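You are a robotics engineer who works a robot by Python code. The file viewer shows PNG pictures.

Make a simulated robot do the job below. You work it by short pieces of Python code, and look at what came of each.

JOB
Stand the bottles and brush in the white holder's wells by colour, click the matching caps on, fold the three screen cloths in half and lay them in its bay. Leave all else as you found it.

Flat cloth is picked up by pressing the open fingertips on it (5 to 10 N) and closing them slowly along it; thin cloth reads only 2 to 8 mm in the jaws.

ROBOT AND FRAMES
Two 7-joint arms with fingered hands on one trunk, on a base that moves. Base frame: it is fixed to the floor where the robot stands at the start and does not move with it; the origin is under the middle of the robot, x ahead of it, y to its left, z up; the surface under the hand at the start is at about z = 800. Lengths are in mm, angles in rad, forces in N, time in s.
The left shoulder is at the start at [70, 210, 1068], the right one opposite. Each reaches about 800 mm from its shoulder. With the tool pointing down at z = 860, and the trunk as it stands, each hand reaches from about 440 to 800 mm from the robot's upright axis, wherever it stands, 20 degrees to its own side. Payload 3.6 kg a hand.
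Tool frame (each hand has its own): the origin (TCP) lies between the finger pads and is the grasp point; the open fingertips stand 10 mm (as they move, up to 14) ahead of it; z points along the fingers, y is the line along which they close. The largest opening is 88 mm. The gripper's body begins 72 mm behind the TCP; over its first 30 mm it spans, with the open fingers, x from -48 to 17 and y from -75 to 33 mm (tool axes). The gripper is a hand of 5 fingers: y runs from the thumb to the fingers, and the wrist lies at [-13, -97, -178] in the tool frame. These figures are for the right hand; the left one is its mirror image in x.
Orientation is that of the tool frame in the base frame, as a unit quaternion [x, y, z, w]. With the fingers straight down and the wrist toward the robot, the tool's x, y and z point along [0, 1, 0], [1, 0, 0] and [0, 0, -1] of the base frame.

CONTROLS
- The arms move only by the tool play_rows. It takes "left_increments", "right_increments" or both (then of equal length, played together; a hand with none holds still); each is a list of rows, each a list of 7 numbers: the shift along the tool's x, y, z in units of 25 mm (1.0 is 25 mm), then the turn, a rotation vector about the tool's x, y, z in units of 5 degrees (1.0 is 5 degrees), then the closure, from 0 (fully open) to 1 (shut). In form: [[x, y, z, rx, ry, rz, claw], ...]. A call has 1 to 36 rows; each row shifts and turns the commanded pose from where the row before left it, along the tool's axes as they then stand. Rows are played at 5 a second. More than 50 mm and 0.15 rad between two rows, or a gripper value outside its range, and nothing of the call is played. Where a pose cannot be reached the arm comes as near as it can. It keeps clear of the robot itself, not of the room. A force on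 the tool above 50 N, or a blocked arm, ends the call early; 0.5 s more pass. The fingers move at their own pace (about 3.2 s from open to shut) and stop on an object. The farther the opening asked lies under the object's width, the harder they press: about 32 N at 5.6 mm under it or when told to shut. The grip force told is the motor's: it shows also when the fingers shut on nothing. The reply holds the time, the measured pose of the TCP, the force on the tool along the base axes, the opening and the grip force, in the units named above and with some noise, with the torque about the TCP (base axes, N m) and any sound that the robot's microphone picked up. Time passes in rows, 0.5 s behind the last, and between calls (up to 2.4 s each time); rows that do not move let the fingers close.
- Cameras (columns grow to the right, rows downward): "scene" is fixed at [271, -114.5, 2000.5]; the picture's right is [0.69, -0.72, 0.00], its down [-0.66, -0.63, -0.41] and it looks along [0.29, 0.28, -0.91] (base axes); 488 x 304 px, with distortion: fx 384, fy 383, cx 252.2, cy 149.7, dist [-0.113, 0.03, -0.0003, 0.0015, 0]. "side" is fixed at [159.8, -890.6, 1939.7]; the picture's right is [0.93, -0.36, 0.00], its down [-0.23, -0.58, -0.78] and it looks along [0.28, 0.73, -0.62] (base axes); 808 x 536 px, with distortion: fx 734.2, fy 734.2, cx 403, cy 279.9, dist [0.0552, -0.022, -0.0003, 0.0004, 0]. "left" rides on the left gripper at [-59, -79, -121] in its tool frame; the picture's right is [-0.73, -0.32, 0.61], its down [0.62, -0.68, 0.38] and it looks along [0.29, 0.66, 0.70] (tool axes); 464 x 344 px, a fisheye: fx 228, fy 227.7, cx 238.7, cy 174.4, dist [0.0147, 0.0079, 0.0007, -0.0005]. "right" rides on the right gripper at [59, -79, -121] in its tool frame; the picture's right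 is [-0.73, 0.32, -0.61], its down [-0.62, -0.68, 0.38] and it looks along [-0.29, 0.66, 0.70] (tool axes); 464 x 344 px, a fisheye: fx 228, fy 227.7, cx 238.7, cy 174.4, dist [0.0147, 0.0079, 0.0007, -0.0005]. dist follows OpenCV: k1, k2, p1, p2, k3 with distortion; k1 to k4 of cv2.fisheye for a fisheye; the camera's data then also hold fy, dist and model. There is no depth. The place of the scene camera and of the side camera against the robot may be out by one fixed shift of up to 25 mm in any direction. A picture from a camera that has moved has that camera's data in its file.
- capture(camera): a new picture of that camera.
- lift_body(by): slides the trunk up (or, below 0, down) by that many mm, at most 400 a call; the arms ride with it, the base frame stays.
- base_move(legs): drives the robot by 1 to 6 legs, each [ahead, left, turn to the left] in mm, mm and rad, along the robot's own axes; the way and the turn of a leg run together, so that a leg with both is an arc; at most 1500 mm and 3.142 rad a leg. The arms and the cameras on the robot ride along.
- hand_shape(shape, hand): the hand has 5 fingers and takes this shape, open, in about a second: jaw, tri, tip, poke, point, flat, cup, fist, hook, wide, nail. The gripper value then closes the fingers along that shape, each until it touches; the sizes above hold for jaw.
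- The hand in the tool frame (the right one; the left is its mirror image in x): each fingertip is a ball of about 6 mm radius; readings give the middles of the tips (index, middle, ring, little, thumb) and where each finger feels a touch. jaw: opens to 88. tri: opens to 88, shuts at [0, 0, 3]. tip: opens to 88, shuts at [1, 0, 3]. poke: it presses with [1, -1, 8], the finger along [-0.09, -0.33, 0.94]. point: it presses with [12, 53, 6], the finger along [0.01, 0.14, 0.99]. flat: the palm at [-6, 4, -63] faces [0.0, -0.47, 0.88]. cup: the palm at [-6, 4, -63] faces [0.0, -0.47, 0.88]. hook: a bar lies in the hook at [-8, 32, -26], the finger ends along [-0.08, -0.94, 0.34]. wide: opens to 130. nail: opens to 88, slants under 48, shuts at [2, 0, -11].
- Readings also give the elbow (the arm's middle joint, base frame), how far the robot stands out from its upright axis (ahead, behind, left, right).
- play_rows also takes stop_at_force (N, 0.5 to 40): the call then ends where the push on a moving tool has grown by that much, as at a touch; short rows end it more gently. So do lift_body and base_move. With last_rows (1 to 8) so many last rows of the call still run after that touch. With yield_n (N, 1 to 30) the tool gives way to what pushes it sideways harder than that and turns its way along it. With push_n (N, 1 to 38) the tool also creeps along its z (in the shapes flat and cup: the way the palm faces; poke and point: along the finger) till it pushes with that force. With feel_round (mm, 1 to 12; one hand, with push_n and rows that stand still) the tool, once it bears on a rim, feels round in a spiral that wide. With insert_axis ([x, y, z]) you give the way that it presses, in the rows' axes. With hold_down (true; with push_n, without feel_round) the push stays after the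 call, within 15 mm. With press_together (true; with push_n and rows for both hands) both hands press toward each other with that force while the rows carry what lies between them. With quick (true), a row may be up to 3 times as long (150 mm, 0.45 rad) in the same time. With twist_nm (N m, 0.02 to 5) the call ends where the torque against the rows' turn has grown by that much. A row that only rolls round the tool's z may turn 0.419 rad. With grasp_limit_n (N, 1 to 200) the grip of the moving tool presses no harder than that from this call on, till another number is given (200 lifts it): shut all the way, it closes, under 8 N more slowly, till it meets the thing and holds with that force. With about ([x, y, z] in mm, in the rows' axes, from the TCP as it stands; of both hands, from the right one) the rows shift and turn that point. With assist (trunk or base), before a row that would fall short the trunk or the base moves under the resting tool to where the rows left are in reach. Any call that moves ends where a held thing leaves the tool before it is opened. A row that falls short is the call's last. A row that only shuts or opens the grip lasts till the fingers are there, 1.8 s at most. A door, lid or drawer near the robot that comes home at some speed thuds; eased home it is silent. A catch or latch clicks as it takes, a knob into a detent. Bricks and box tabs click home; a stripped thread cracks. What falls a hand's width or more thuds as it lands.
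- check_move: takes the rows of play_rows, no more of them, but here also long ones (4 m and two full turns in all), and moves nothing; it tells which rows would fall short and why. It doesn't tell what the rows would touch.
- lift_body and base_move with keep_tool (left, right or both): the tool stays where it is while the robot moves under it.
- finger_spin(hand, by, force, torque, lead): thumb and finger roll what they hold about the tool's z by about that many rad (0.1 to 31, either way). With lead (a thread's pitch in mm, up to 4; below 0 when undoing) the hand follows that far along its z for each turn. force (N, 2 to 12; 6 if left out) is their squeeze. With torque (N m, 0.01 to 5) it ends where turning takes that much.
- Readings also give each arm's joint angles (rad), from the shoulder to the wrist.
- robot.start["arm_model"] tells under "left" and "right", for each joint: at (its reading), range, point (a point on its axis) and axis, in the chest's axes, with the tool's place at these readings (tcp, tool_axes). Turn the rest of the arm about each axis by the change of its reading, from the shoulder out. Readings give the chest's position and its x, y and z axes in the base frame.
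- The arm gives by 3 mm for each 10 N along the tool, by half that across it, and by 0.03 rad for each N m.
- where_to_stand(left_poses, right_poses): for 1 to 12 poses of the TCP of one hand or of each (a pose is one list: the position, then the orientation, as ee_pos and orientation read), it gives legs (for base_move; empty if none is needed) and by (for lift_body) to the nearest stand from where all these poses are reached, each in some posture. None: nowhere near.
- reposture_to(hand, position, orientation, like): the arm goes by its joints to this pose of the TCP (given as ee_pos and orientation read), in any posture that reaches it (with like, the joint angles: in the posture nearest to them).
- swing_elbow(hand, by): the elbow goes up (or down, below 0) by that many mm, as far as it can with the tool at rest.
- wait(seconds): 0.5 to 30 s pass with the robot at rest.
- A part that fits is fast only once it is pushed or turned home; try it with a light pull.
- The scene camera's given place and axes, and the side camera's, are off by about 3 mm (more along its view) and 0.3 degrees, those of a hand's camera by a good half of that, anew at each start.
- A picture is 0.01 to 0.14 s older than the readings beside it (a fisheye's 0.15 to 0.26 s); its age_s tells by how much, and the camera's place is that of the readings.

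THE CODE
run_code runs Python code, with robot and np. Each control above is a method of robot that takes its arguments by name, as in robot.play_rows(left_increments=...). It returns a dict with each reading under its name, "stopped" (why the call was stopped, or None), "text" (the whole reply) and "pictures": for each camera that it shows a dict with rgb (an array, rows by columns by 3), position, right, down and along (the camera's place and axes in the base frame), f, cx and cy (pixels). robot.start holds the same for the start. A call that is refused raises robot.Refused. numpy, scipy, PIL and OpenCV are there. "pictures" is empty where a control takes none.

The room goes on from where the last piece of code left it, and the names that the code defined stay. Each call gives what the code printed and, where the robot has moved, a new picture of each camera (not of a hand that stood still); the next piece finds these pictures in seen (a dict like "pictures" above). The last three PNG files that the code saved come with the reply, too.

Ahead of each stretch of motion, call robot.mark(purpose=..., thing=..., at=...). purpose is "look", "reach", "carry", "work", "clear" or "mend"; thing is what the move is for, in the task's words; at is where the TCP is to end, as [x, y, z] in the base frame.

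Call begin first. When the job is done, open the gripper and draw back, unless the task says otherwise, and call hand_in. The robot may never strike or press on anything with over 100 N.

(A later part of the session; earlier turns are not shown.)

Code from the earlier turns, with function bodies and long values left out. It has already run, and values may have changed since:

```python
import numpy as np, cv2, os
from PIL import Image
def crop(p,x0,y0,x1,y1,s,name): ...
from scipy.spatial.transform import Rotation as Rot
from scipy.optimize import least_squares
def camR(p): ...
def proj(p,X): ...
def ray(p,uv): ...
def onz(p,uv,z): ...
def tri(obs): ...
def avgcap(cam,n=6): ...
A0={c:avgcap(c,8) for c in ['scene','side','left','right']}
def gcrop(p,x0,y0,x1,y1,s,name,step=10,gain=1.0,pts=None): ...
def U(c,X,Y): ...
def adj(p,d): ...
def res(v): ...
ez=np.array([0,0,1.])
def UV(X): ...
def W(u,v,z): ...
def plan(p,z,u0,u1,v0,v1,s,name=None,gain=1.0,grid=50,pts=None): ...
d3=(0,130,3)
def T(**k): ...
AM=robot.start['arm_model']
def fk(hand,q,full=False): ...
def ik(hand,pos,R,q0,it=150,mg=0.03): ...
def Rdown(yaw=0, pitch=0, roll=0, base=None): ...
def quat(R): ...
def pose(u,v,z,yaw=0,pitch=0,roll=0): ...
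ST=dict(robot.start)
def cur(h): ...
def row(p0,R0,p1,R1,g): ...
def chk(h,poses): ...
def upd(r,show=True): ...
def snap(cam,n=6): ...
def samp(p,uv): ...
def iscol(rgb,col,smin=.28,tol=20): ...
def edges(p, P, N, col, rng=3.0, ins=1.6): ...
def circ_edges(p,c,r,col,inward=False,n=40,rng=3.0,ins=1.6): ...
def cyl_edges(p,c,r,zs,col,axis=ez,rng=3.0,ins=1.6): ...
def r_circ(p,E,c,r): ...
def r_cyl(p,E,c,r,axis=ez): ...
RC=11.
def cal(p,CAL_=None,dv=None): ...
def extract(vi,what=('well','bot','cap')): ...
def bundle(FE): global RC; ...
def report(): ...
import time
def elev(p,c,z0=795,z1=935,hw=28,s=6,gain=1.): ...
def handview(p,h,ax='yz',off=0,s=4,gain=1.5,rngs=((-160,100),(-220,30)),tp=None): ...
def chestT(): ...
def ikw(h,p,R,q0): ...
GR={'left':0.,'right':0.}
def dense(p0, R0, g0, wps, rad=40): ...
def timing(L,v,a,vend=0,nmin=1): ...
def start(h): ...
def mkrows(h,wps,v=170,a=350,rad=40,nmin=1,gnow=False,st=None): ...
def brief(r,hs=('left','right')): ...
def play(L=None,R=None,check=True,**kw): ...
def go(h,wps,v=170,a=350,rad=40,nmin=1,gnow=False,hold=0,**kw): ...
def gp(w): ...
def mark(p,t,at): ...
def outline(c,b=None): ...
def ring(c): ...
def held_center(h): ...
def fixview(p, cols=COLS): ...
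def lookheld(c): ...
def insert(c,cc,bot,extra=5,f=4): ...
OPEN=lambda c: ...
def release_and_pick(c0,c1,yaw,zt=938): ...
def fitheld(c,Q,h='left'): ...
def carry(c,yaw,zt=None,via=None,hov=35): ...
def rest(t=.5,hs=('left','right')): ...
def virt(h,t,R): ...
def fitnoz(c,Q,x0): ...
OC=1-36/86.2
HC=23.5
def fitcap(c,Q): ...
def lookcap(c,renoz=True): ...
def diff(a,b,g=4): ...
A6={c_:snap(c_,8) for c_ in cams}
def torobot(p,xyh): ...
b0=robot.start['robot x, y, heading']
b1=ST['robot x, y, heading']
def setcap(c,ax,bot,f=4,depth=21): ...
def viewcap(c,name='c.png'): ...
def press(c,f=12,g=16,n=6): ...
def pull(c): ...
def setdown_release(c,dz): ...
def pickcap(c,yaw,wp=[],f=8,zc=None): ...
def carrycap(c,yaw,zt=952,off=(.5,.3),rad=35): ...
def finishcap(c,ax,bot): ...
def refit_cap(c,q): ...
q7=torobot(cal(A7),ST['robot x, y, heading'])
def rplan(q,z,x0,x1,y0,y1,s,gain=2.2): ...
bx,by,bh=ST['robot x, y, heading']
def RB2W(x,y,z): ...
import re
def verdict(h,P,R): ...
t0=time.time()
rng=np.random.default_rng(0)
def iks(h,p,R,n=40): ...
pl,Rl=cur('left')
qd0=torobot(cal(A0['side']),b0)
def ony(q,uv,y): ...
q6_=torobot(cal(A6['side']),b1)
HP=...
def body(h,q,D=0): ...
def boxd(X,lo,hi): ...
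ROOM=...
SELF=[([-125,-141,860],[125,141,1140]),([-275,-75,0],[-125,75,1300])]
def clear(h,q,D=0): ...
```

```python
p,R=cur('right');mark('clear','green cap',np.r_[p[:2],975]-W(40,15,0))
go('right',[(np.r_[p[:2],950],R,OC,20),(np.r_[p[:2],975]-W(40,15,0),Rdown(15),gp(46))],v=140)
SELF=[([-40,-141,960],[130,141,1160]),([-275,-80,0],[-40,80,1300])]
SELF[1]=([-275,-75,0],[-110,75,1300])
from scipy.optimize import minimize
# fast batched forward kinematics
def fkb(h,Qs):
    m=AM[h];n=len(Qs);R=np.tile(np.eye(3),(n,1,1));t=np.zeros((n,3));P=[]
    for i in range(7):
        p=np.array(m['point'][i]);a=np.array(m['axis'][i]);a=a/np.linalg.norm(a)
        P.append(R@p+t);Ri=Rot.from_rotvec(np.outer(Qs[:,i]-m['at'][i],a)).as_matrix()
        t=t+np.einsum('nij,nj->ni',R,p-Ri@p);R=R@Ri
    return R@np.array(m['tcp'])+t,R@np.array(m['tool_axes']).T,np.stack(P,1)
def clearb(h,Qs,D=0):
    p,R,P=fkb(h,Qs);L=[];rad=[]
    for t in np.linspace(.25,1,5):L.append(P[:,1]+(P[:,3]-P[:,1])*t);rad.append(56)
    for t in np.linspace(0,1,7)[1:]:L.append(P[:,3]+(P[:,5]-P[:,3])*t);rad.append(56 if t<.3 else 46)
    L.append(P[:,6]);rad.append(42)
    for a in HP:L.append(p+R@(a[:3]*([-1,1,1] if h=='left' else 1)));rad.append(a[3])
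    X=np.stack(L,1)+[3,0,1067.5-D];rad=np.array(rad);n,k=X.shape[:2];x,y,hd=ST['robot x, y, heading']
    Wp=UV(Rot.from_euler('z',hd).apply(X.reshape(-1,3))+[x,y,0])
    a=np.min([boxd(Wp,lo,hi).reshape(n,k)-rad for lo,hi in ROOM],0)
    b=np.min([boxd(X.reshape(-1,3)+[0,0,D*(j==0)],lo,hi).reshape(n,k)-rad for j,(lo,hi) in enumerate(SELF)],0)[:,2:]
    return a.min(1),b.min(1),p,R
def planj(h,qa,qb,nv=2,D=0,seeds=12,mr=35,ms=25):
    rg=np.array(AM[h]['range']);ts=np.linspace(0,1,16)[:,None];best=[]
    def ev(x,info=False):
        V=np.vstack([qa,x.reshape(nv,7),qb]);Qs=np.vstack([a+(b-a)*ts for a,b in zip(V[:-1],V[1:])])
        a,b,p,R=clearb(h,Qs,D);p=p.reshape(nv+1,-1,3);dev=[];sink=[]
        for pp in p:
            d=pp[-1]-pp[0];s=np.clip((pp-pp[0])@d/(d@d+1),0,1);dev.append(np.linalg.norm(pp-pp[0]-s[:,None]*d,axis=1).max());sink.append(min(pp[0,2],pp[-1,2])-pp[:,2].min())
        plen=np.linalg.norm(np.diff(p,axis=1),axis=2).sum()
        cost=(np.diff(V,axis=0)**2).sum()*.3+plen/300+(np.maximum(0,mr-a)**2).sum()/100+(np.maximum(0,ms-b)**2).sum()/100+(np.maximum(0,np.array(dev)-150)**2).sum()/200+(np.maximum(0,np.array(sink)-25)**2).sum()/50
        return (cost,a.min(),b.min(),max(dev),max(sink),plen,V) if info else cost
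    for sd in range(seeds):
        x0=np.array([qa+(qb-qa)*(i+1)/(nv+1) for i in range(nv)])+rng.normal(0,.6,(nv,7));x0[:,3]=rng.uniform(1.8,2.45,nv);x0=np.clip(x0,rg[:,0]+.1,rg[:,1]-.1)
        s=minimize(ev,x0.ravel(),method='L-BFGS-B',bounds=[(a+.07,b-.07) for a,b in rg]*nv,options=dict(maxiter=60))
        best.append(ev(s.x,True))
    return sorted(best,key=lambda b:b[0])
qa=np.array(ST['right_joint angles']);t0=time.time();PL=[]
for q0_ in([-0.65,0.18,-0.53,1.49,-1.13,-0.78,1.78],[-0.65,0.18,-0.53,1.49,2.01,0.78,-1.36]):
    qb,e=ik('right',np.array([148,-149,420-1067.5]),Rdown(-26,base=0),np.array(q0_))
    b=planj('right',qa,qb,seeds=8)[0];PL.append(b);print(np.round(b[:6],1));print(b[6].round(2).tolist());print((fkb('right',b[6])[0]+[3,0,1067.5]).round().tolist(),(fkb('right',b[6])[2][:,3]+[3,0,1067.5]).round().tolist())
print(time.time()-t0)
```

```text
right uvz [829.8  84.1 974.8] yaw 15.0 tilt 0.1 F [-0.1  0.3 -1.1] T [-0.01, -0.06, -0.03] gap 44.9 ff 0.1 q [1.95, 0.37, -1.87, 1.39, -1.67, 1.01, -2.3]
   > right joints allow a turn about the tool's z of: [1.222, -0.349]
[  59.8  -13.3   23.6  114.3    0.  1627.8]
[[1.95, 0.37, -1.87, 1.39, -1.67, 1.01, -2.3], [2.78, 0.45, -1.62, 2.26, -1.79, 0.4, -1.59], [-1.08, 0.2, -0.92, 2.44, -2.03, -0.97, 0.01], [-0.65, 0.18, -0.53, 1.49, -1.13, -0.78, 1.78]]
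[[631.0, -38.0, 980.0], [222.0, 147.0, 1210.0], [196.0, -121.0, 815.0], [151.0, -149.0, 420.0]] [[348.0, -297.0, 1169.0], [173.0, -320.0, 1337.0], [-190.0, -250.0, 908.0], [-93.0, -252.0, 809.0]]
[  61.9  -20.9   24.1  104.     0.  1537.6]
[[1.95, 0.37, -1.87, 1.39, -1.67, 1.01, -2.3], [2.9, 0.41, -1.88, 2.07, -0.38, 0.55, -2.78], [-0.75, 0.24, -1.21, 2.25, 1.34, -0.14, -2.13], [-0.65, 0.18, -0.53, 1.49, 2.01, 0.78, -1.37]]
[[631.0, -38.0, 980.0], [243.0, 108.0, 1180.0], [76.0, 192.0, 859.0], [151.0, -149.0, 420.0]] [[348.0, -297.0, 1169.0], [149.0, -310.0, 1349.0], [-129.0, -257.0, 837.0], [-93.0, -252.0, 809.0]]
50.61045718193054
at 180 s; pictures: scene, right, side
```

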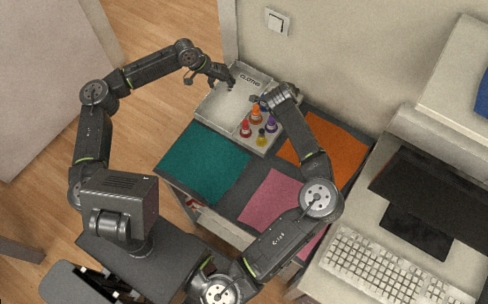

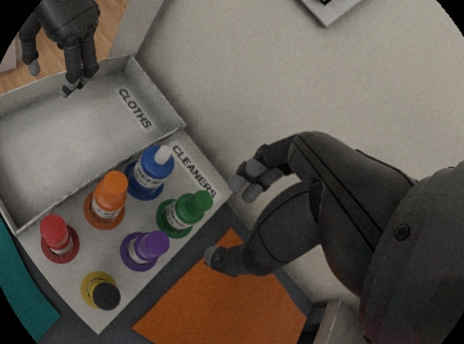

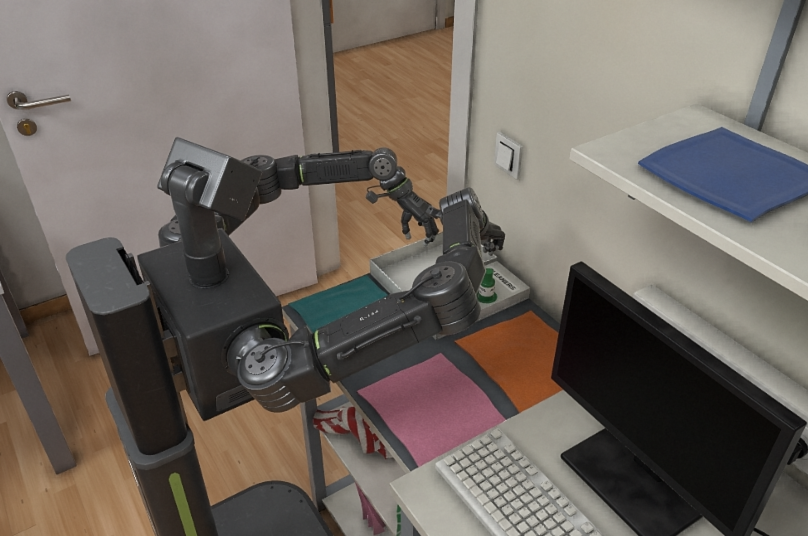

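```python
SELF=[([-40,-141,960],[130,141,1160]),([-275,-75,0],[-110,75,1300]),([-150,-80,1150],[90,80,1450])]
def planj(h,qa,qb,init,D=0,mr=35,ms=25,ns=30,it=150):
    rg=np.array(AM[h]['range']);ts=np.linspace(0,1,ns)[:,None];nv=len(init)
    def evb(Xs):
        n=len(Xs);V=np.concatenate([np.tile(qa,(n,1,1)),Xs.reshape(n,nv,7),np.tile(qb,(n,1,1))],1)
        Qs=V[:,:-1,None]+(V[:,1:]-V[:,:-1])[:,:,None]*ts
        a,b,p,R=clearb(h,Qs.reshape(-1,7),D);a=a.reshape(n,-1);b=b.reshape(n,-1);p=p.reshape(n,nv+1,ns,3)
        d=p[:,:,-1:]-p[:,:,:1];s=np.clip(((p-p[:,:,:1])*d).sum(-1)/((d*d).sum(-1)+1),0,1);dev=np.linalg.norm(p-p[:,:,:1]-s[...,None]*d,axis=-1).max(-1)
        sink=np.minimum(p[:,:,0,2],p[:,:,-1,2])-p[...,2].min(-1);plen=np.linalg.norm(np.diff(p,axis=2),axis=-1).sum((1,2))
        cost=(np.diff(V,axis=1)**2).sum((1,2))*.3+plen/300+(np.maximum(0,mr-a)**2).sum(1)/100+(np.maximum(0,ms-b)**2).sum(1)/100+(np.maximum(0,dev-140)**2).sum(1)/200+(np.maximum(0,sink-20)**2).sum(1)/50
        return cost,a.min(1),b.min(1),dev.max(1),sink.max(1),plen,V
    def fg(x):
        Xs=np.vstack([x,x+1e-3*np.eye(len(x))]);c=evb(Xs)[0];return c[0],(c[1:]-c[0])/1e-3
    s=minimize(fg,np.clip(np.array(init),rg[:,0]+.08,rg[:,1]-.08).ravel(),jac=True,method='L-BFGS-B',bounds=[(a+.07,b-.07) for a,b in rg]*nv,options=dict(maxiter=it))
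    return [o[0] for o in evb(s.x[None])]
def showplan(b,D=0):
    print(np.round(b[:6],1));p,R,P=fkb('right',b[6])
    for q,pp,e,r_ in zip(b[6],p,P[:,3],R): print('  ',q.round(2).tolist(),(pp+[3,0,1067.5-D]).round(),(e+[3,0,1067.5-D]).round(),r_[:,2].round(1))
t0=time.time();PL=[]
for q0_ in([-0.65,0.18,-0.53,1.49,-1.13,-0.78,1.78],[-0.65,0.18,-0.53,1.49,2.01,0.78,-1.36]):
    qb,e=ik('right',np.array([148,-149,420-1067.5]),Rdown(-26,base=0),np.array(q0_));out=[]
    for k in range(4):
        i1=np.r_[0.6,1.3,-.6,2.3,qa[4:]*.6+qb[4:]*.4];i2=np.r_[-1.05,.5,-.3,2.3,qa[4:]*.3+qb[4:]*.7]
        out.append(planj('right',qa,qb,[i1+rng.normal(0,.25,7)*(k>0),i2+rng.normal(0,.25,7)*(k>0)],it=80))
    out.sort(key=lambda b:b[0]);PL.append(out[0]);showplan(out[0])
print(time.time()-t0)
```

```text
[ 108.9  -32.5   24.3  122.9    0.  1626.6]
   [1.95, 0.37, -1.87, 1.39, -1.67, 1.01, -2.3] [631. -38. 980.] [ 348. -297. 1169.] [ 0.  0. -1.]
   [2.9, 0.53, -1.77, 2.44, -2.33, 0.91, -0.23] [ 297.   92. 1259.] [ 143. -342. 1337.] [ 0.3  0.9 -0.4]
   [-1.07, 0.17, -0.86, 2.39, -2.04, 0.87, -0.61] [ 59. 155. 874.] [-189. -242.  904.] [0.6 0.8 0.3]
   [-0.65, 0.18, -0.53, 1.49, -1.13, -0.78, 1.78] [ 151. -149.  420.] [ -93. -252.  809.] [-0. -0. -1.]
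[ 107.1  -29.8   23.   116.     0.  1489.2]
   [1.95, 0.37, -1.87, 1.39, -1.67, 1.01, -2.3] [631. -38. 980.] [ 348. -297. 1169.] [ 0.  0. -1.]
   [2.9, 0.56, -2.09, 2.15, 0.36, 1.15, -1.67] [ 164.   38. 1195.] [ 150. -353. 1329.] [-0.8  0.6 -0.1]
   [-1.08, 0.16, -0.9, 2.44, 1.44, 0.13, -1.25] [174.  90. 843.] [-191. -239.  907.] [ 0.4  0.8 -0.5]
   [-0.65, 0.18, -0.53, 1.49, 2.01, 0.78, -1.37] [ 151. -149.  420.] [ -93. -252.  809.] [-0. -0. -1.]
33.0148446559906
at 180 s; pictures: none, as the robot has not moved
```

```python
t0=time.time();PL={}
for D in(-150,-230):
  for j,q0_ in enumerate(([-0.65,0.18,-0.53,1.49,-1.13,-0.78,1.78],[-0.65,0.18,-0.53,1.49,2.01,0.78,-1.36])):
    qb,e=ik('right',np.array([148,-149,420-1067.5]),Rdown(-26,base=0),np.array(q0_));out=[]
    for k in range(3):
        i1=np.r_[0.6,[1.3,.5,.3][k],-.6,2.3,qa[4:]*.6+qb[4:]*.4];i2=np.r_[-1.05,.4,-.3,2.3,qa[4:]*.3+qb[4:]*.7]
        out.append(planj('right',qa,qb,[i1,i2],D=D,it=80))
    out.sort(key=lambda b:b[0]);PL[D,j]=out[0];print(D,j);showplan(out[0],D)
print(time.time()-t0)
```

```text
-150 0
[  7.8  34.6  54.   73.7  20.5 967.4]
   [1.95, 0.37, -1.87, 1.39, -1.67, 1.01, -2.3] [ 631.  -38. 1130.] [ 348. -297. 1319.] [ 0.  0. -1.]
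   [1.17, 1.06, -1.1, 2.07, -1.64, 0.53, -0.94] [ 523.  -79. 1178.] [ 233. -467. 1163.] [0.1 1.  0.1]
   [-0.96, 0.74, -0.6, 2.36, -1.36, -0.31, 0.39] [188. -98. 831.] [-110. -406. 1061.] [ 0.8 -0.  -0.7]
   [-0.65, 0.18, -0.53, 1.49, -1.13, -0.78, 1.78] [ 151. -149.  570.] [ -93. -252.  959.] [-0. -0. -1.]
-150 1
[   7.5   34.6   54.    57.4   20.4 1034.6]
   [1.95, 0.37, -1.87, 1.39, -1.67, 1.01, -2.3] [ 631.  -38. 1130.] [ 348. -297. 1319.] [ 0.  0. -1.]
   [1.21, 1.1, -1.03, 2.09, -0.86, 0.85, -1.99] [ 402.  -67. 1202.] [ 228. -473. 1175.] [-0.5  0.8 -0.1]
   [-0.93, 0.81, -0.93, 2.34, 0.82, 0.83, -1.67] [154. -70. 925.] [-103. -416. 1066.] [ 0.9  0.1 -0.5]
   [-0.65, 0.18, -0.53, 1.49, 2.01, 0.78, -1.37] [ 151. -149.  570.] [ -93. -252.  959.] [-0. -0. -1.]
-230 0
[  6.4  34.8  54.   40.2   0.  885.6]
   [1.95, 0.37, -1.87, 1.39, -1.67, 1.01, -2.3] [ 631.  -38. 1210.] [ 348. -297. 1399.] [ 0.  0. -1.]
   [0.69, 0.67, -1.34, 1.82, -1.48, 0.41, -0.99] [412.  63. 984.] [ 241. -379. 1103.] [0.1 1.  0.2]
   [-0.67, 0.45, -0.87, 1.95, -1.39, -0.28, 0.25] [175.   3. 820.] [ -90. -326. 1061.] [ 0.8  0.  -0.7]
   [-0.65, 0.18, -0.53, 1.49, -1.13, -0.78, 1.78] [ 151. -149.  650.] [ -93. -252. 1039.] [-0. -0. -1.]
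-230 1
[  5.8  34.8  31.4  43.3   0.  889.6]
   [1.95, 0.37, -1.87, 1.39, -1.67, 1.01, -2.3] [ 631.  -38. 1210.] [ 348. -297. 1399.] [ 0.  0. -1.]
   [0.78, 0.6, -1.34, 1.57, -0.49, 0.94, -1.92] [ 388.   51. 1053.] [ 265. -360. 1110.] [-0.3  0.8  0.6]
   [-0.69, 0.27, -0.94, 1.68, 0.85, 1.07, -1.7] [185. -25. 864.] [-108. -271. 1054.] [ 0.8 -0.3 -0.5]
   [-0.65, 0.18, -0.53, 1.49, 2.01, 0.78, -1.37] [ 151. -149.  650.] [ -93. -252. 1039.] [-0. -0. -1.]
73.35952591896057
at 180 s; pictures: none, as the robot has not moved
```

```python
capW=RB2W(151,-149,262)
def repost(h,q):
    c,Rc=chestT();p,R=fk(h,np.array(q));P=c+Rc@p
    r=upd(robot.reposture_to(hand=h,position=P.tolist(),orientation=quat(Rc@R),like=[float(x) for x in q]),False);brief(r,(h,));print('   elbow',UV(ST[h+'_elbow']),'chest z',ST['chest position'][2]);return r
mark('mend','blue cap',capW)
r=upd(robot.lift_body(by=150,keep_tool='left'),False);brief(r);print(ST['chest position'])
V=PL[-150,0][6]
r=repost('right',V[1])
```

```text
left uvz [814.6 306.1 894.8] yaw -58.1 tilt 0.1 F [-0.4 -0.6 -1.7] T [-0.04, -0.09, 0.01] gap 35.6 ff 0.1 q [1.23, 0.7, -1.45, 1.21, 1.76, -0.84, -0.69]
right uvz [ 830.    83.9 1124.5] yaw 15.0 tilt 0.1 F [-0.3  0.3 -1.1] T [-0.01, -0.09, -0.03] gap 44.9 ff 0.1 q [1.96, 0.37, -1.88, 1.39, -1.65, 1.0, -2.31]
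[172.0, 161.7, 1215.5]
right uvz [ 720.9   42.2 1174.5] yaw -1.3 tilt 95.6 F [ 3.  -2.5  2.1] T [-0.28, 0.31, 0.52] gap 45.1 ff 0.1 q [1.18, 1.07, -1.11, 2.07, -1.62, 0.52, -0.94]
   elbow [ 425.  -345.1 1164. ] chest z 1216.2
at 185 s; pictures: scene, right, side
```

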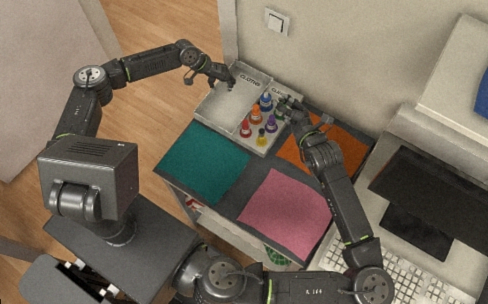

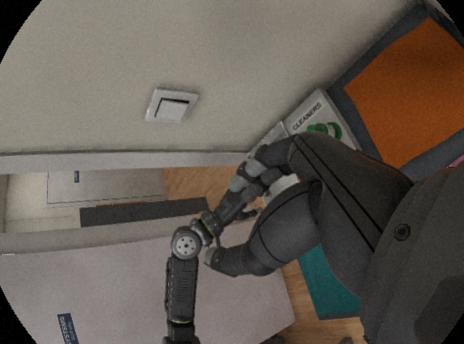

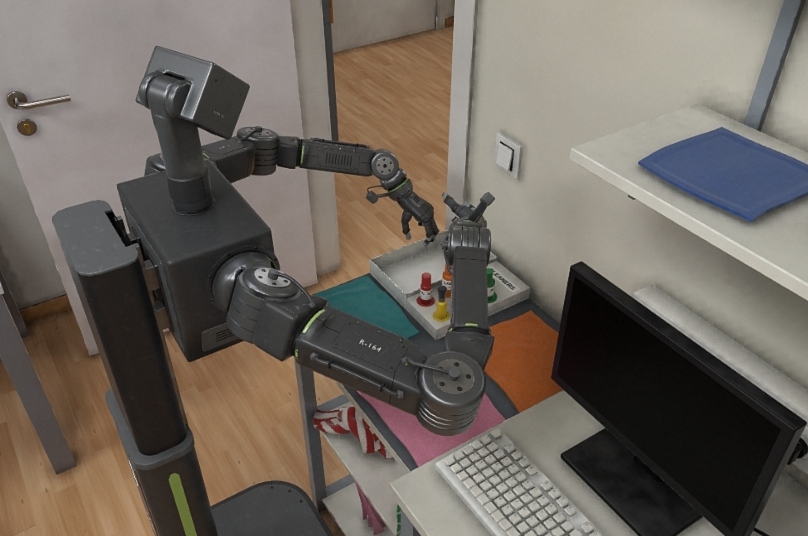

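```python
r=repost('right',V[2])
assert not r['stopped'] and np.abs(np.array(ST['right_joint angles'])-V[2]).max()<.15
r=repost('right',V[3])
rest(hs=('right',))
A8=snap('right',8);gcrop(A8,0,0,464,344,3,'a.png',gain=2,step=20)
```

```text
right uvz [382.7  24.8 829.1] yaw 77.3 tilt 49.1 F [-3.1  0.1 -0.7] T [-0.04, -0.25, -0.16] gap 45.1 ff 0.0 q [-0.92, 0.78, -0.64, 2.36, -1.38, -0.35, 0.43]
   elbow [  93.5 -289.3 1060. ] chest z 1217.3
right uvz [343.8 -26.3 569.9] yaw -26.5 tilt 0.2 F [0.1 0.1 0. ] T [0.0, 0.01, 0.01] gap 45.1 ff 0.0 q [-0.67, 0.16, -0.5, 1.49, -1.16, -0.76, 1.78]
   elbow [  96.6 -122.6  961. ] chest z 1216.6
right uvz [343.8 -26.2 569.9] yaw -26.5 tilt 0.1 F [0.1 0.5 0.4] T [-0.03, 0.04, -0.04] gap 45.1 ff 0.0 q [-0.66, 0.16, -0.5, 1.49, -1.16, -0.76, 1.77]
   > left_mean force: [-0.29, -0.87, -0.74]
   > right_mean force: [0.15, 0.3, 0.27]
at 192 s; pictures: scene, right, side, a.png
```

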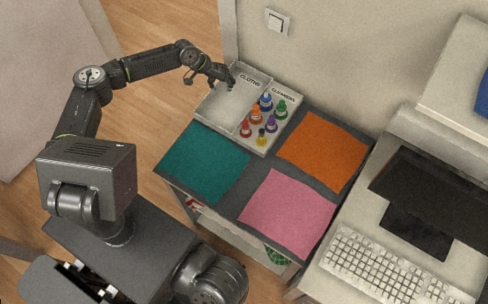

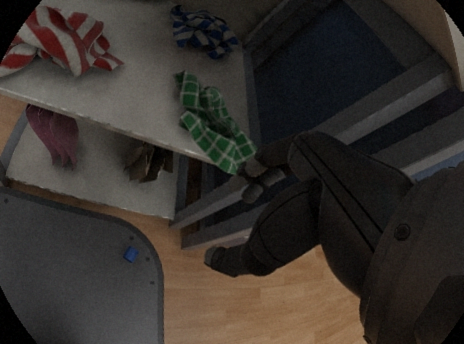

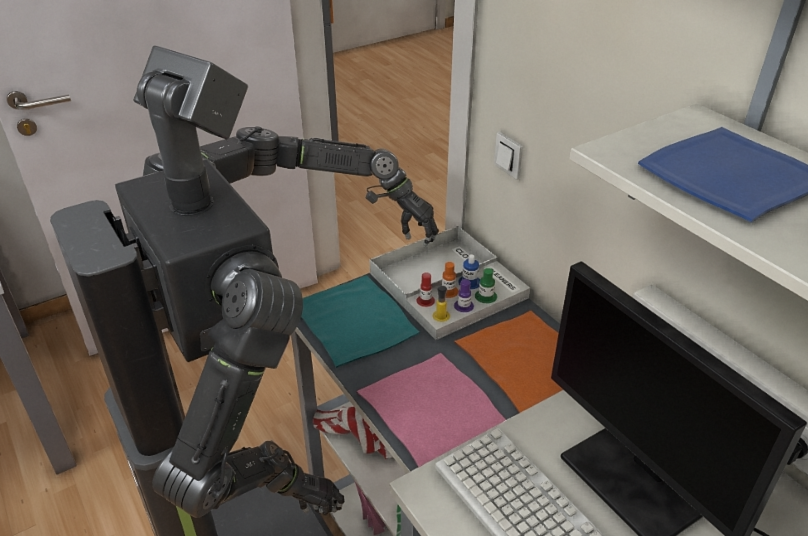

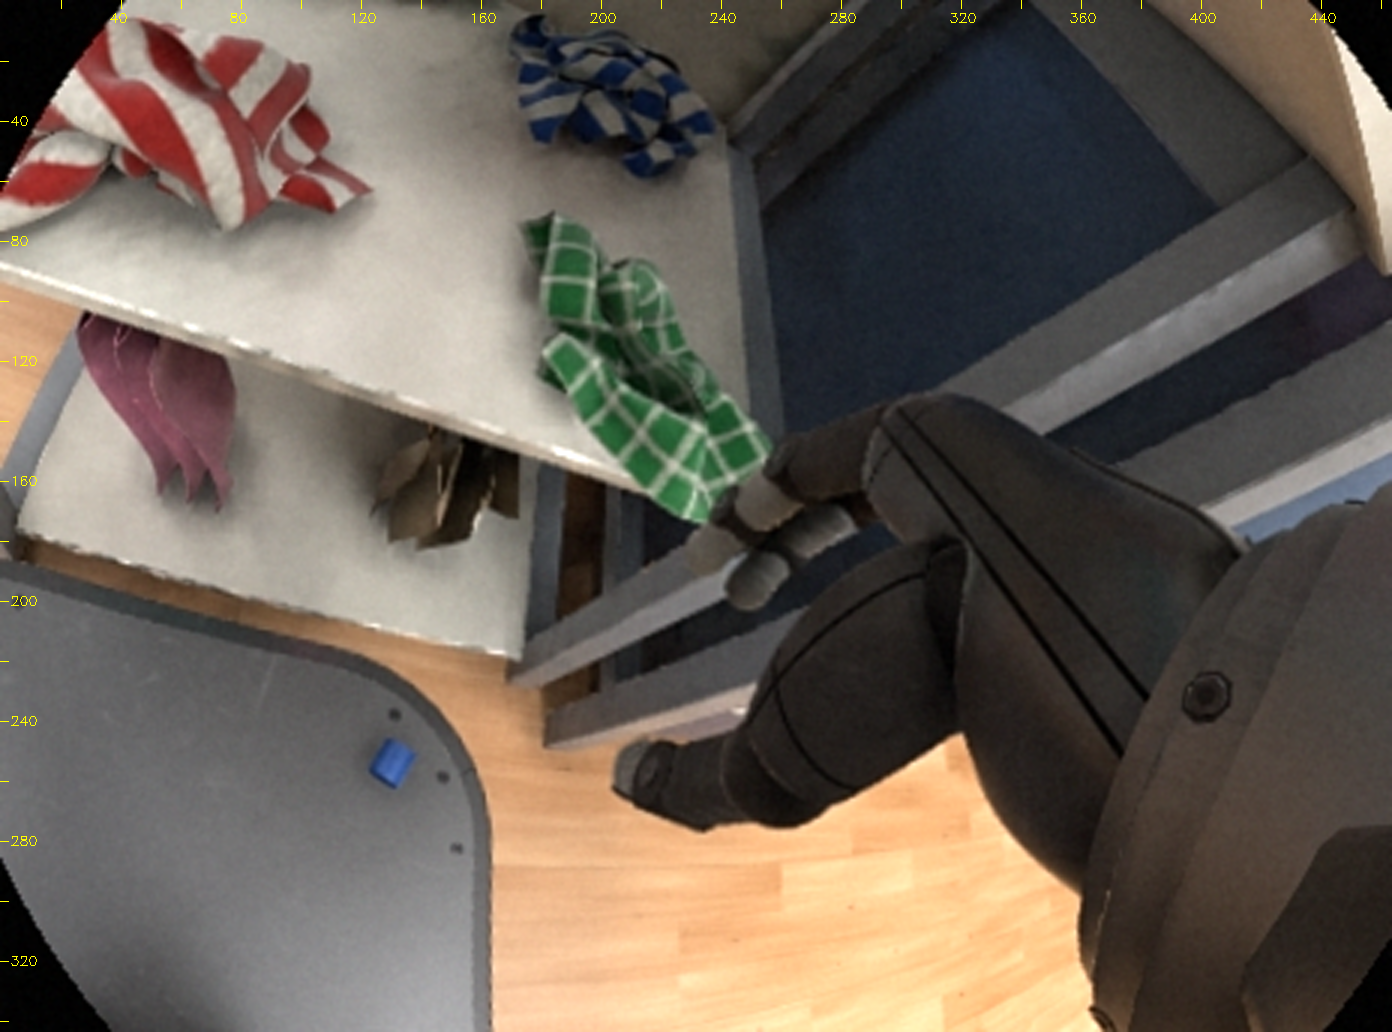

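```python
mark('mend','blue cap',capW)
r=upd(robot.lift_body(by=-255,keep_tool='left'),False);brief(r);print(ST['chest position'],UV(ST['left_elbow']))
rest(hs=('right',))
A9=snap('right',10);gcrop(A9,130,170,280,300,8,'a.png',gain=2.5)
xyh=ST['robot x, y, heading'];q9=torobot(cal(A9),xyh);q8=torobot(cal(A8),xyh)
Image.fromarray(np.hstack([rplan(q8,255,100,200,-200,-100,7),rplan(q9,255,100,200,-200,-100,7,2.5)])).save('b.png')
```

```text
left uvz [814.9 306.2 896.3] yaw -58.0 tilt 0.1 F [-0.6 -0.9 -0.5] T [0.07, -0.09, 0.02] gap 35.6 ff 0.0 q [1.68, 0.71, -1.37, 1.24, 1.85, -1.28, -0.48]
right uvz [343.2 -26.2 315.3] yaw -26.4 tilt 0.3 F [-0.2 -0.5 -0.4] T [0.05, -0.03, 0.03] gap 45.1 ff 0.1 q [-0.66, 0.17, -0.51, 1.49, -1.16, -0.76, 1.78]
[169.0, 161.0, 962.5] [517.7 511.5 995. ]
right uvz [343.3 -26.2 315. ] yaw -26.4 tilt 0.3 F [-0.2 -0.4 -0.5] T [0.04, -0.05, 0.02] gap 45.1 ff 0.0 q [-0.66, 0.17, -0.51, 1.49, -1.16, -0.76, 1.78]
   > left_mean force: [-0.37, -0.8, -0.68]
   > right_mean force: [-0.31, -0.43, -0.45]
at 197 s; pictures: scene, right, side, a.png, b.png
```

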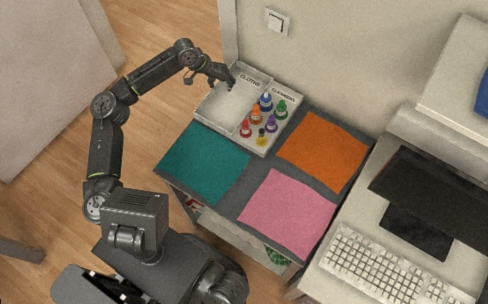

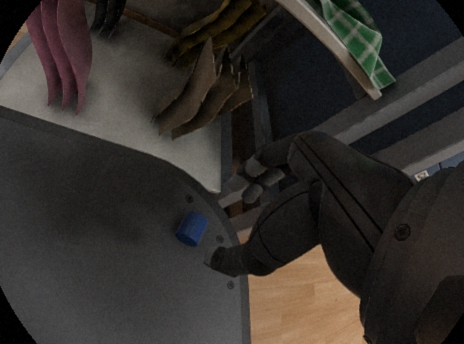

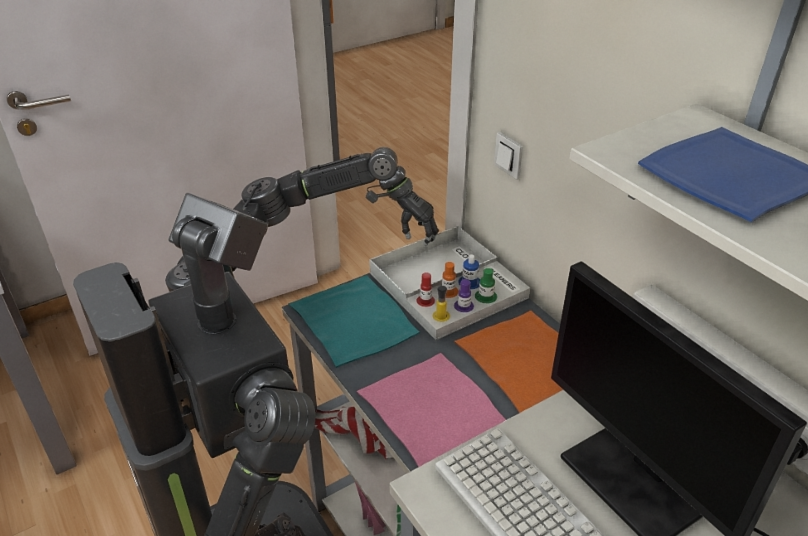

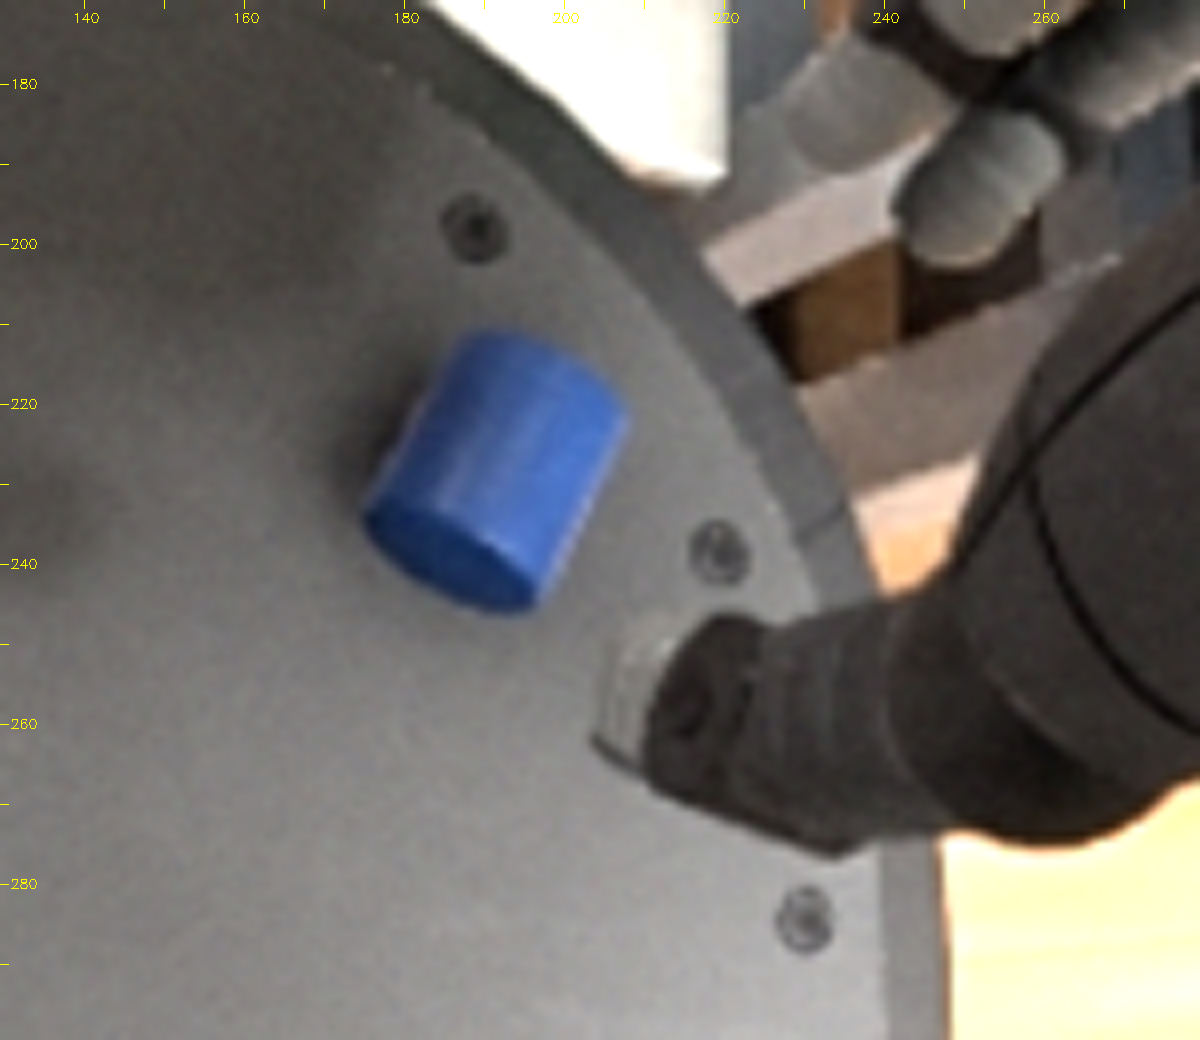

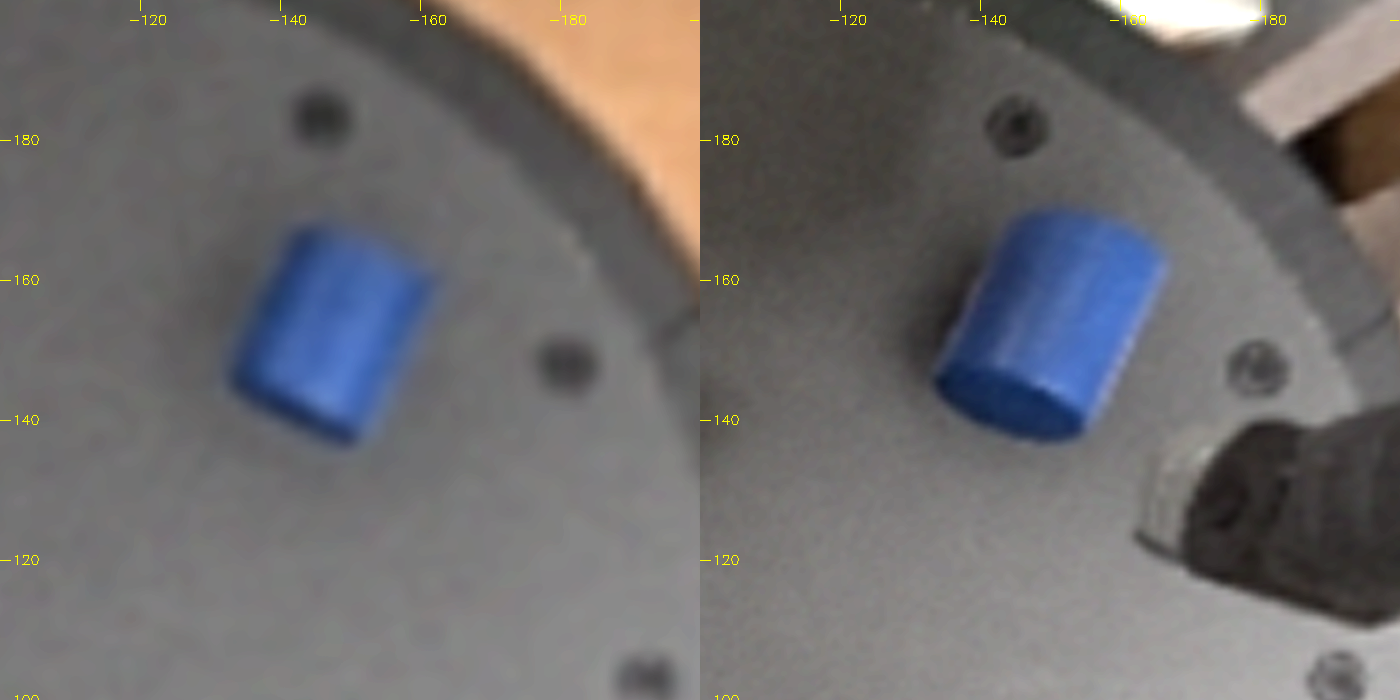

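```python
def blob(p,uv,r=4):
    u,v=int(round(uv[0])),int(round(uv[1]));g=p['rgb'][v-r:v+r+1,u-r:u+r+1].astype(float).mean(2);w=np.clip(np.median(np.r_[g[0],g[-1],g[:,0],g[:,-1]])-g-2,0,None)
    yy,xx=np.mgrid[-r:r+1,-r:r+1];return np.array([u+(w*xx).sum()/w.sum(),v+(w*yy).sum()/w.sum()])
for X in([186,-150,247],[150,-186,247],[104,-197,247]):
    ob=[]
    for q,r_ in((q7,3),(q8,4),(q9,6)):
        uv=blob(q,proj(q,X)[0],r_);ob.append((q,blob(q,uv,r_)))
    print(tri(ob),tri(ob[1:])[0])
def lying_fit(Qs,c0,a0):
    x=np.r_[c0,a0]
    def model(x): return x[:3],np.array([np.cos(x[3]),np.sin(x[3]),0])
    for it in range(3):
        c,a=model(x);b=np.cross(ez,a);Es=[];Ee=[]
        for q in Qs:
            Es.append(cyl_edges(q,c,RC,np.arange(-8,8.1,1.),'blue',axis=a,rng=4,ins=1.2))
            t=np.linspace(0,2*np.pi,40,endpoint=False);D=np.outer(np.cos(t),b)+np.outer(np.sin(t),ez);L=[]
            for sg in(1,-1):
                ce=c+sg*a*HC/2;P=proj(q,ce+RC*D);T_=proj(q,ce+RC*D+.1*np.cross(a,D))-P;N=np.stack([T_[:,1],-T_[:,0]],1);N/=np.linalg.norm(N,axis=1)[:,None]
                out=proj(q,ce+RC*D+sg*a*.1)-P;N*=np.sign((N*out).sum(1))[:,None]
                w=q['position']-ce;w/=np.linalg.norm(w);wr=w-a*(w@a);wr/=np.linalg.norm(wr);k=(D@wr)*np.sign(-sg*(w@a))>.4
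                E,g=edges(q,P[k],N[k],'blue',4,1.2);L.append((E[g],D[k][g],N[k][g],sg))
            Ee.append(L)
        def f(x):
            c,a=model(x);o=[]
            for q,E,L in zip(Qs,Es,Ee):
                if len(E):o.append(r_cyl(q,E,c,RC,a))
                for E2,D,N,sg in L:
                    if len(E2):o.append(((E2-proj(q,c+sg*a*HC/2+RC*D))*N).sum(1))
            return np.r_[np.concatenate(o),(x[2]-c0[2])*ZW]
        x=least_squares(f,x,loss='soft_l1',f_scale=.3).x
    return x
ZW=0.01
x=lying_fit([q7,q8,q9],np.array([151,-147,259.]),np.radians(-26));print(x[:3],np.degrees(x[3]))
for z in(264,263,262,261,260): print(z,chk('right',[(RB2W(x[0],x[1],z),Rdown(np.degrees(x[3]),base=bh))]).split('\n')[0][:130])
```

```text
(array([ 186.2, -149.9,  244.3]), array([-0.1, -0.3,  0.5,  0.1, -0.2, -0.1])) [ 185.3 -148.8  246.8]
(array([ 149.3, -184.6,  247. ]), array([-0.1, -0.3,  0.4,  0.1, -0.1, -0.1])) [ 148.8 -183.2  249.1]
(array([ 103. , -195.2,  248.8]), array([-0. , -0.4,  0.4,  0. , -0.1, -0. ])) [ 103.  -193.7  251.1]
[ 151.2 -146.3  261.4] -26.45904123119247
264 every row is in reach
263 every row is in reach
262 every row is in reach
261 every row is in reach
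260 every row is in reach
at 197 s; pictures: scene, side
```

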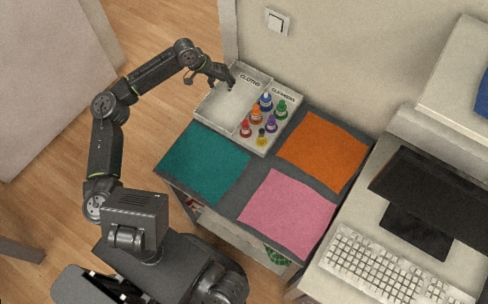

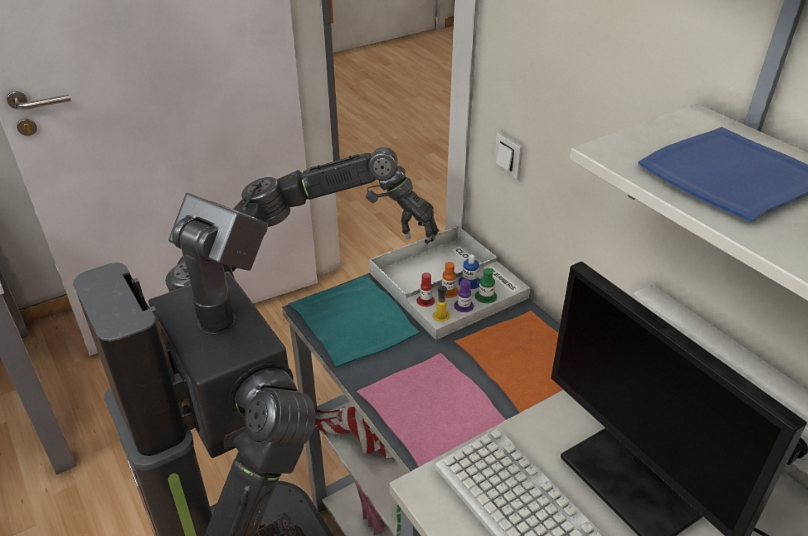

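```python
Rg=Rdown(-26.4,base=bh);pg=RB2W(151.8,-147.3,263.5)+Rg@[.3,.5,0]
mark('mend','blue cap',pg)
GR['right']=gp(46)
go('right',[(pg+[0,0,24],Rg,gp(44))],v=60);rest(hs=('right',))
qa_=torobot(cal(snap('right',6)),ST['robot x, y, heading'])
x=lying_fit([q8,q9,qa_],x[:3],x[3]);print(x[:3],np.degrees(x[3]))
ZW=10;x2=lying_fit([qa_],np.r_[x[:2],260.],x[3]);print(x2[:3],np.degrees(x2[3]));ZW=.01
gcrop(qa_,150,160,280,290,8,'a.png',gain=2.5)
```

```text
right uvz [348.3 -25.6 287.1] yaw -26.4 tilt 0.3 F [0.3 0.4 0. ] T [-0.02, 0.04, 0.0] gap 44.2 ff 0.1 q [-0.54, 0.21, -0.63, 1.34, -1.13, -0.81, 1.92]
   > right joints allow a turn about the tool's z of: [0.698, -5.585]
right uvz [348.3 -25.1 287. ] yaw -26.4 tilt 0.3 F [ 0.1 -0.2  0. ] T [0.03, -0.01, 0.03] gap 44.2 ff 0.1 q [-0.54, 0.21, -0.63, 1.34, -1.13, -0.81, 1.92]
   > left_mean force: [-0.43, -0.56, -0.77]
   > right_mean force: [0.13, 0.08, 0.17]
[ 150.7 -145.2  262.8] -29.576553238518517
[ 151.5 -146.2  260. ] -26.523723340720753
at 199 s; pictures: scene, right, side, a.png
```

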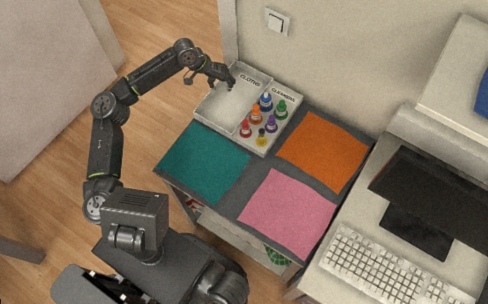

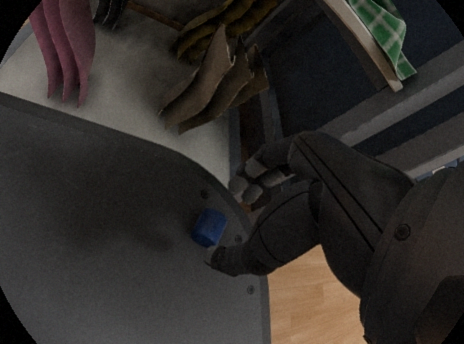

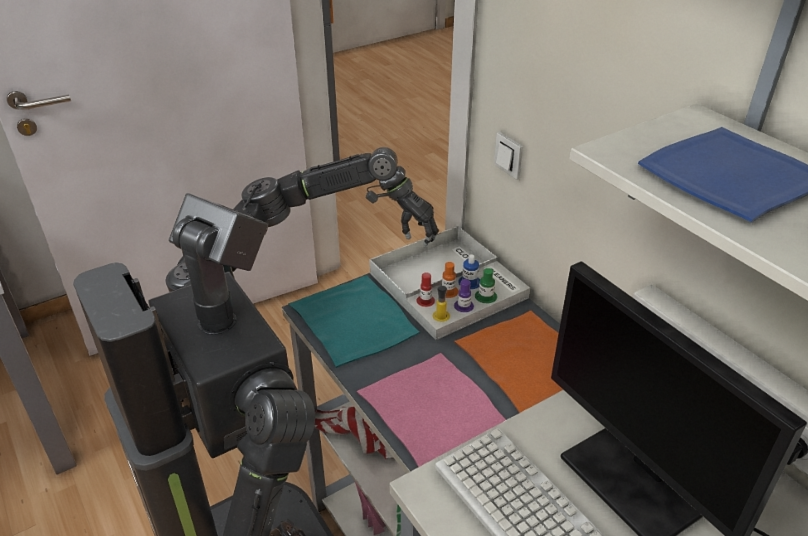

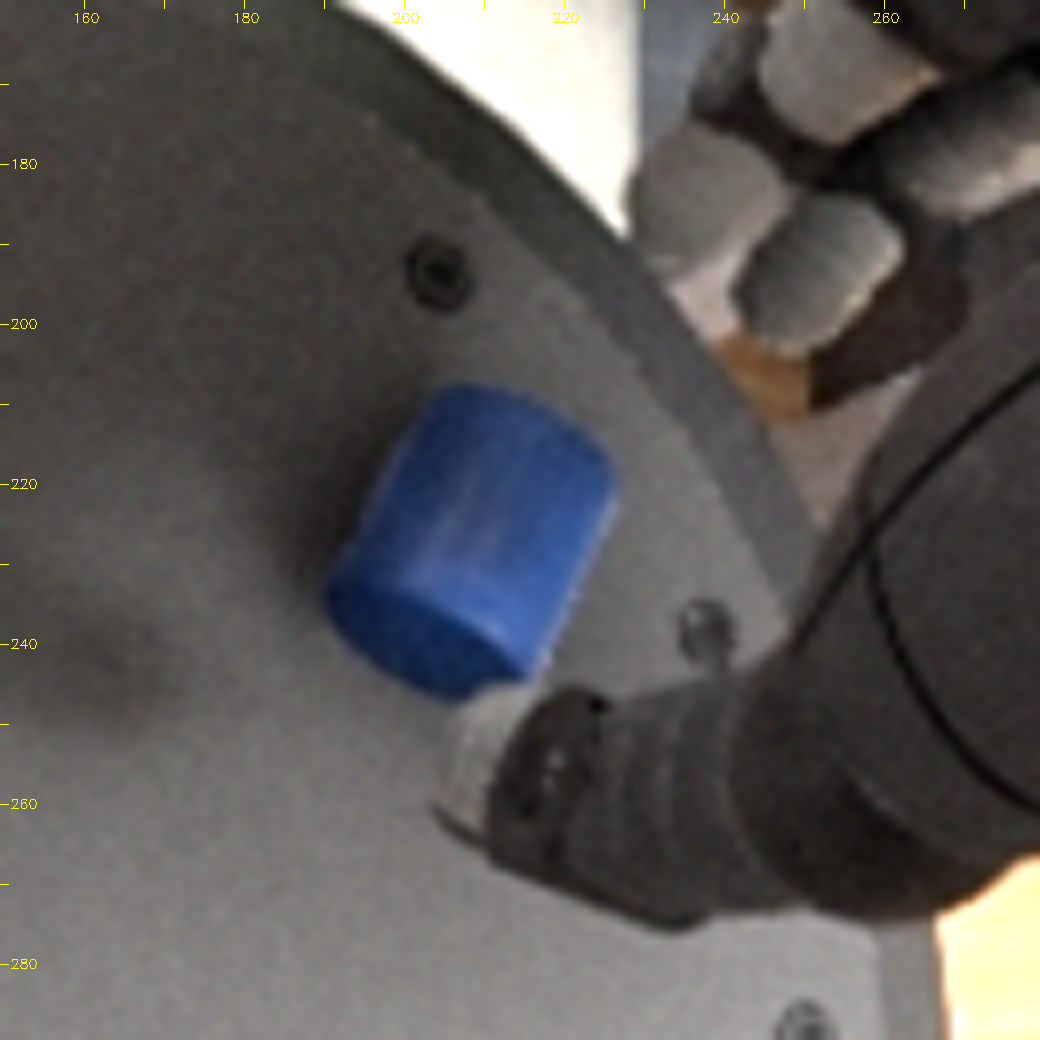

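```python
pg=RB2W(151.4,-146.0,263.6)+Rg@[.3,.5,0]
mark('mend','blue cap',pg)
r=go('right',[(pg,Rg,gp(44))],v=24,a=150,stop_at_force=3)
if not r['stopped']:
    r=play(R=[[0]*6+[1.]]*2,grasp_limit_n=6);print(ST['right_fingertips']);rest(hs=('right',));print(ST['right_fingertips'])
gcrop(snap('right',6),165,150,295,280,8,'a.png',gain=2.5)
```

```text
right uvz [348.3 -23.7 264.3] yaw -26.4 tilt 0.4 F [0.  0.2 0.4] T [-0.0, 0.03, -0.01] gap 44.2 ff 0.0 q [-0.48, 0.18, -0.65, 1.19, -1.21, -0.77, 2.03]
   > right joints allow a turn about the tool's z of: [0.873, -2.443]
right uvz [348.4 -23.9 264.3] yaw -26.4 tilt 0.4 F [0.5 0.2 0. ] T [-0.02, 0.05, -0.04] gap 19.7 ff 5.5 q [-0.48, 0.18, -0.65, 1.19, -1.21, -0.77, 2.03]
   > left_mean force: [-0.59, -0.49, -1.03]
   > right_mean force: [0.11, 0.14, 0.0]
   > right_touch: [[8.1, 10.5, 2.7], [-8.0, 11.1, 2.7], -, -, [0.4, -13.4, 2.0]]
   > right joints allow a turn about the tool's z of: [0.873, -2.443]
[[8.1, 16.0, 3.5], [-6.7, 15.1, 3.8], [-20.8, -7.1, -51.9], [-29.8, -6.6, -57.6], [-0.4, -17.6, 2.4]]
right uvz [348.4 -23.9 264.3] yaw -26.4 tilt 0.4 F [ 0.   0.  -0.3] T [0.01, -0.01, -0.01] gap 19.7 ff 5.7 q [-0.48, 0.18, -0.65, 1.19, -1.21, -0.77, 2.03]
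   > left_mean force: [-0.48, -0.47, -1.17]
   > right_mean force: [0.24, 0.09, -0.11]
   > right_touch: [[8.1, 11.3, 3.2], [-7.8, 10.6, 2.8], -, -, [-0.7, -12.8, 2.1]]
[[8.2, 15.0, 3.3], [-8.0, 13.9, 2.5], [-20.8, -4.7, -54.0], [-31.3, -6.2, -58.4], [0.4, -17.9, 2.5]]
at 203 s; pictures: scene, right, side, a.png
```

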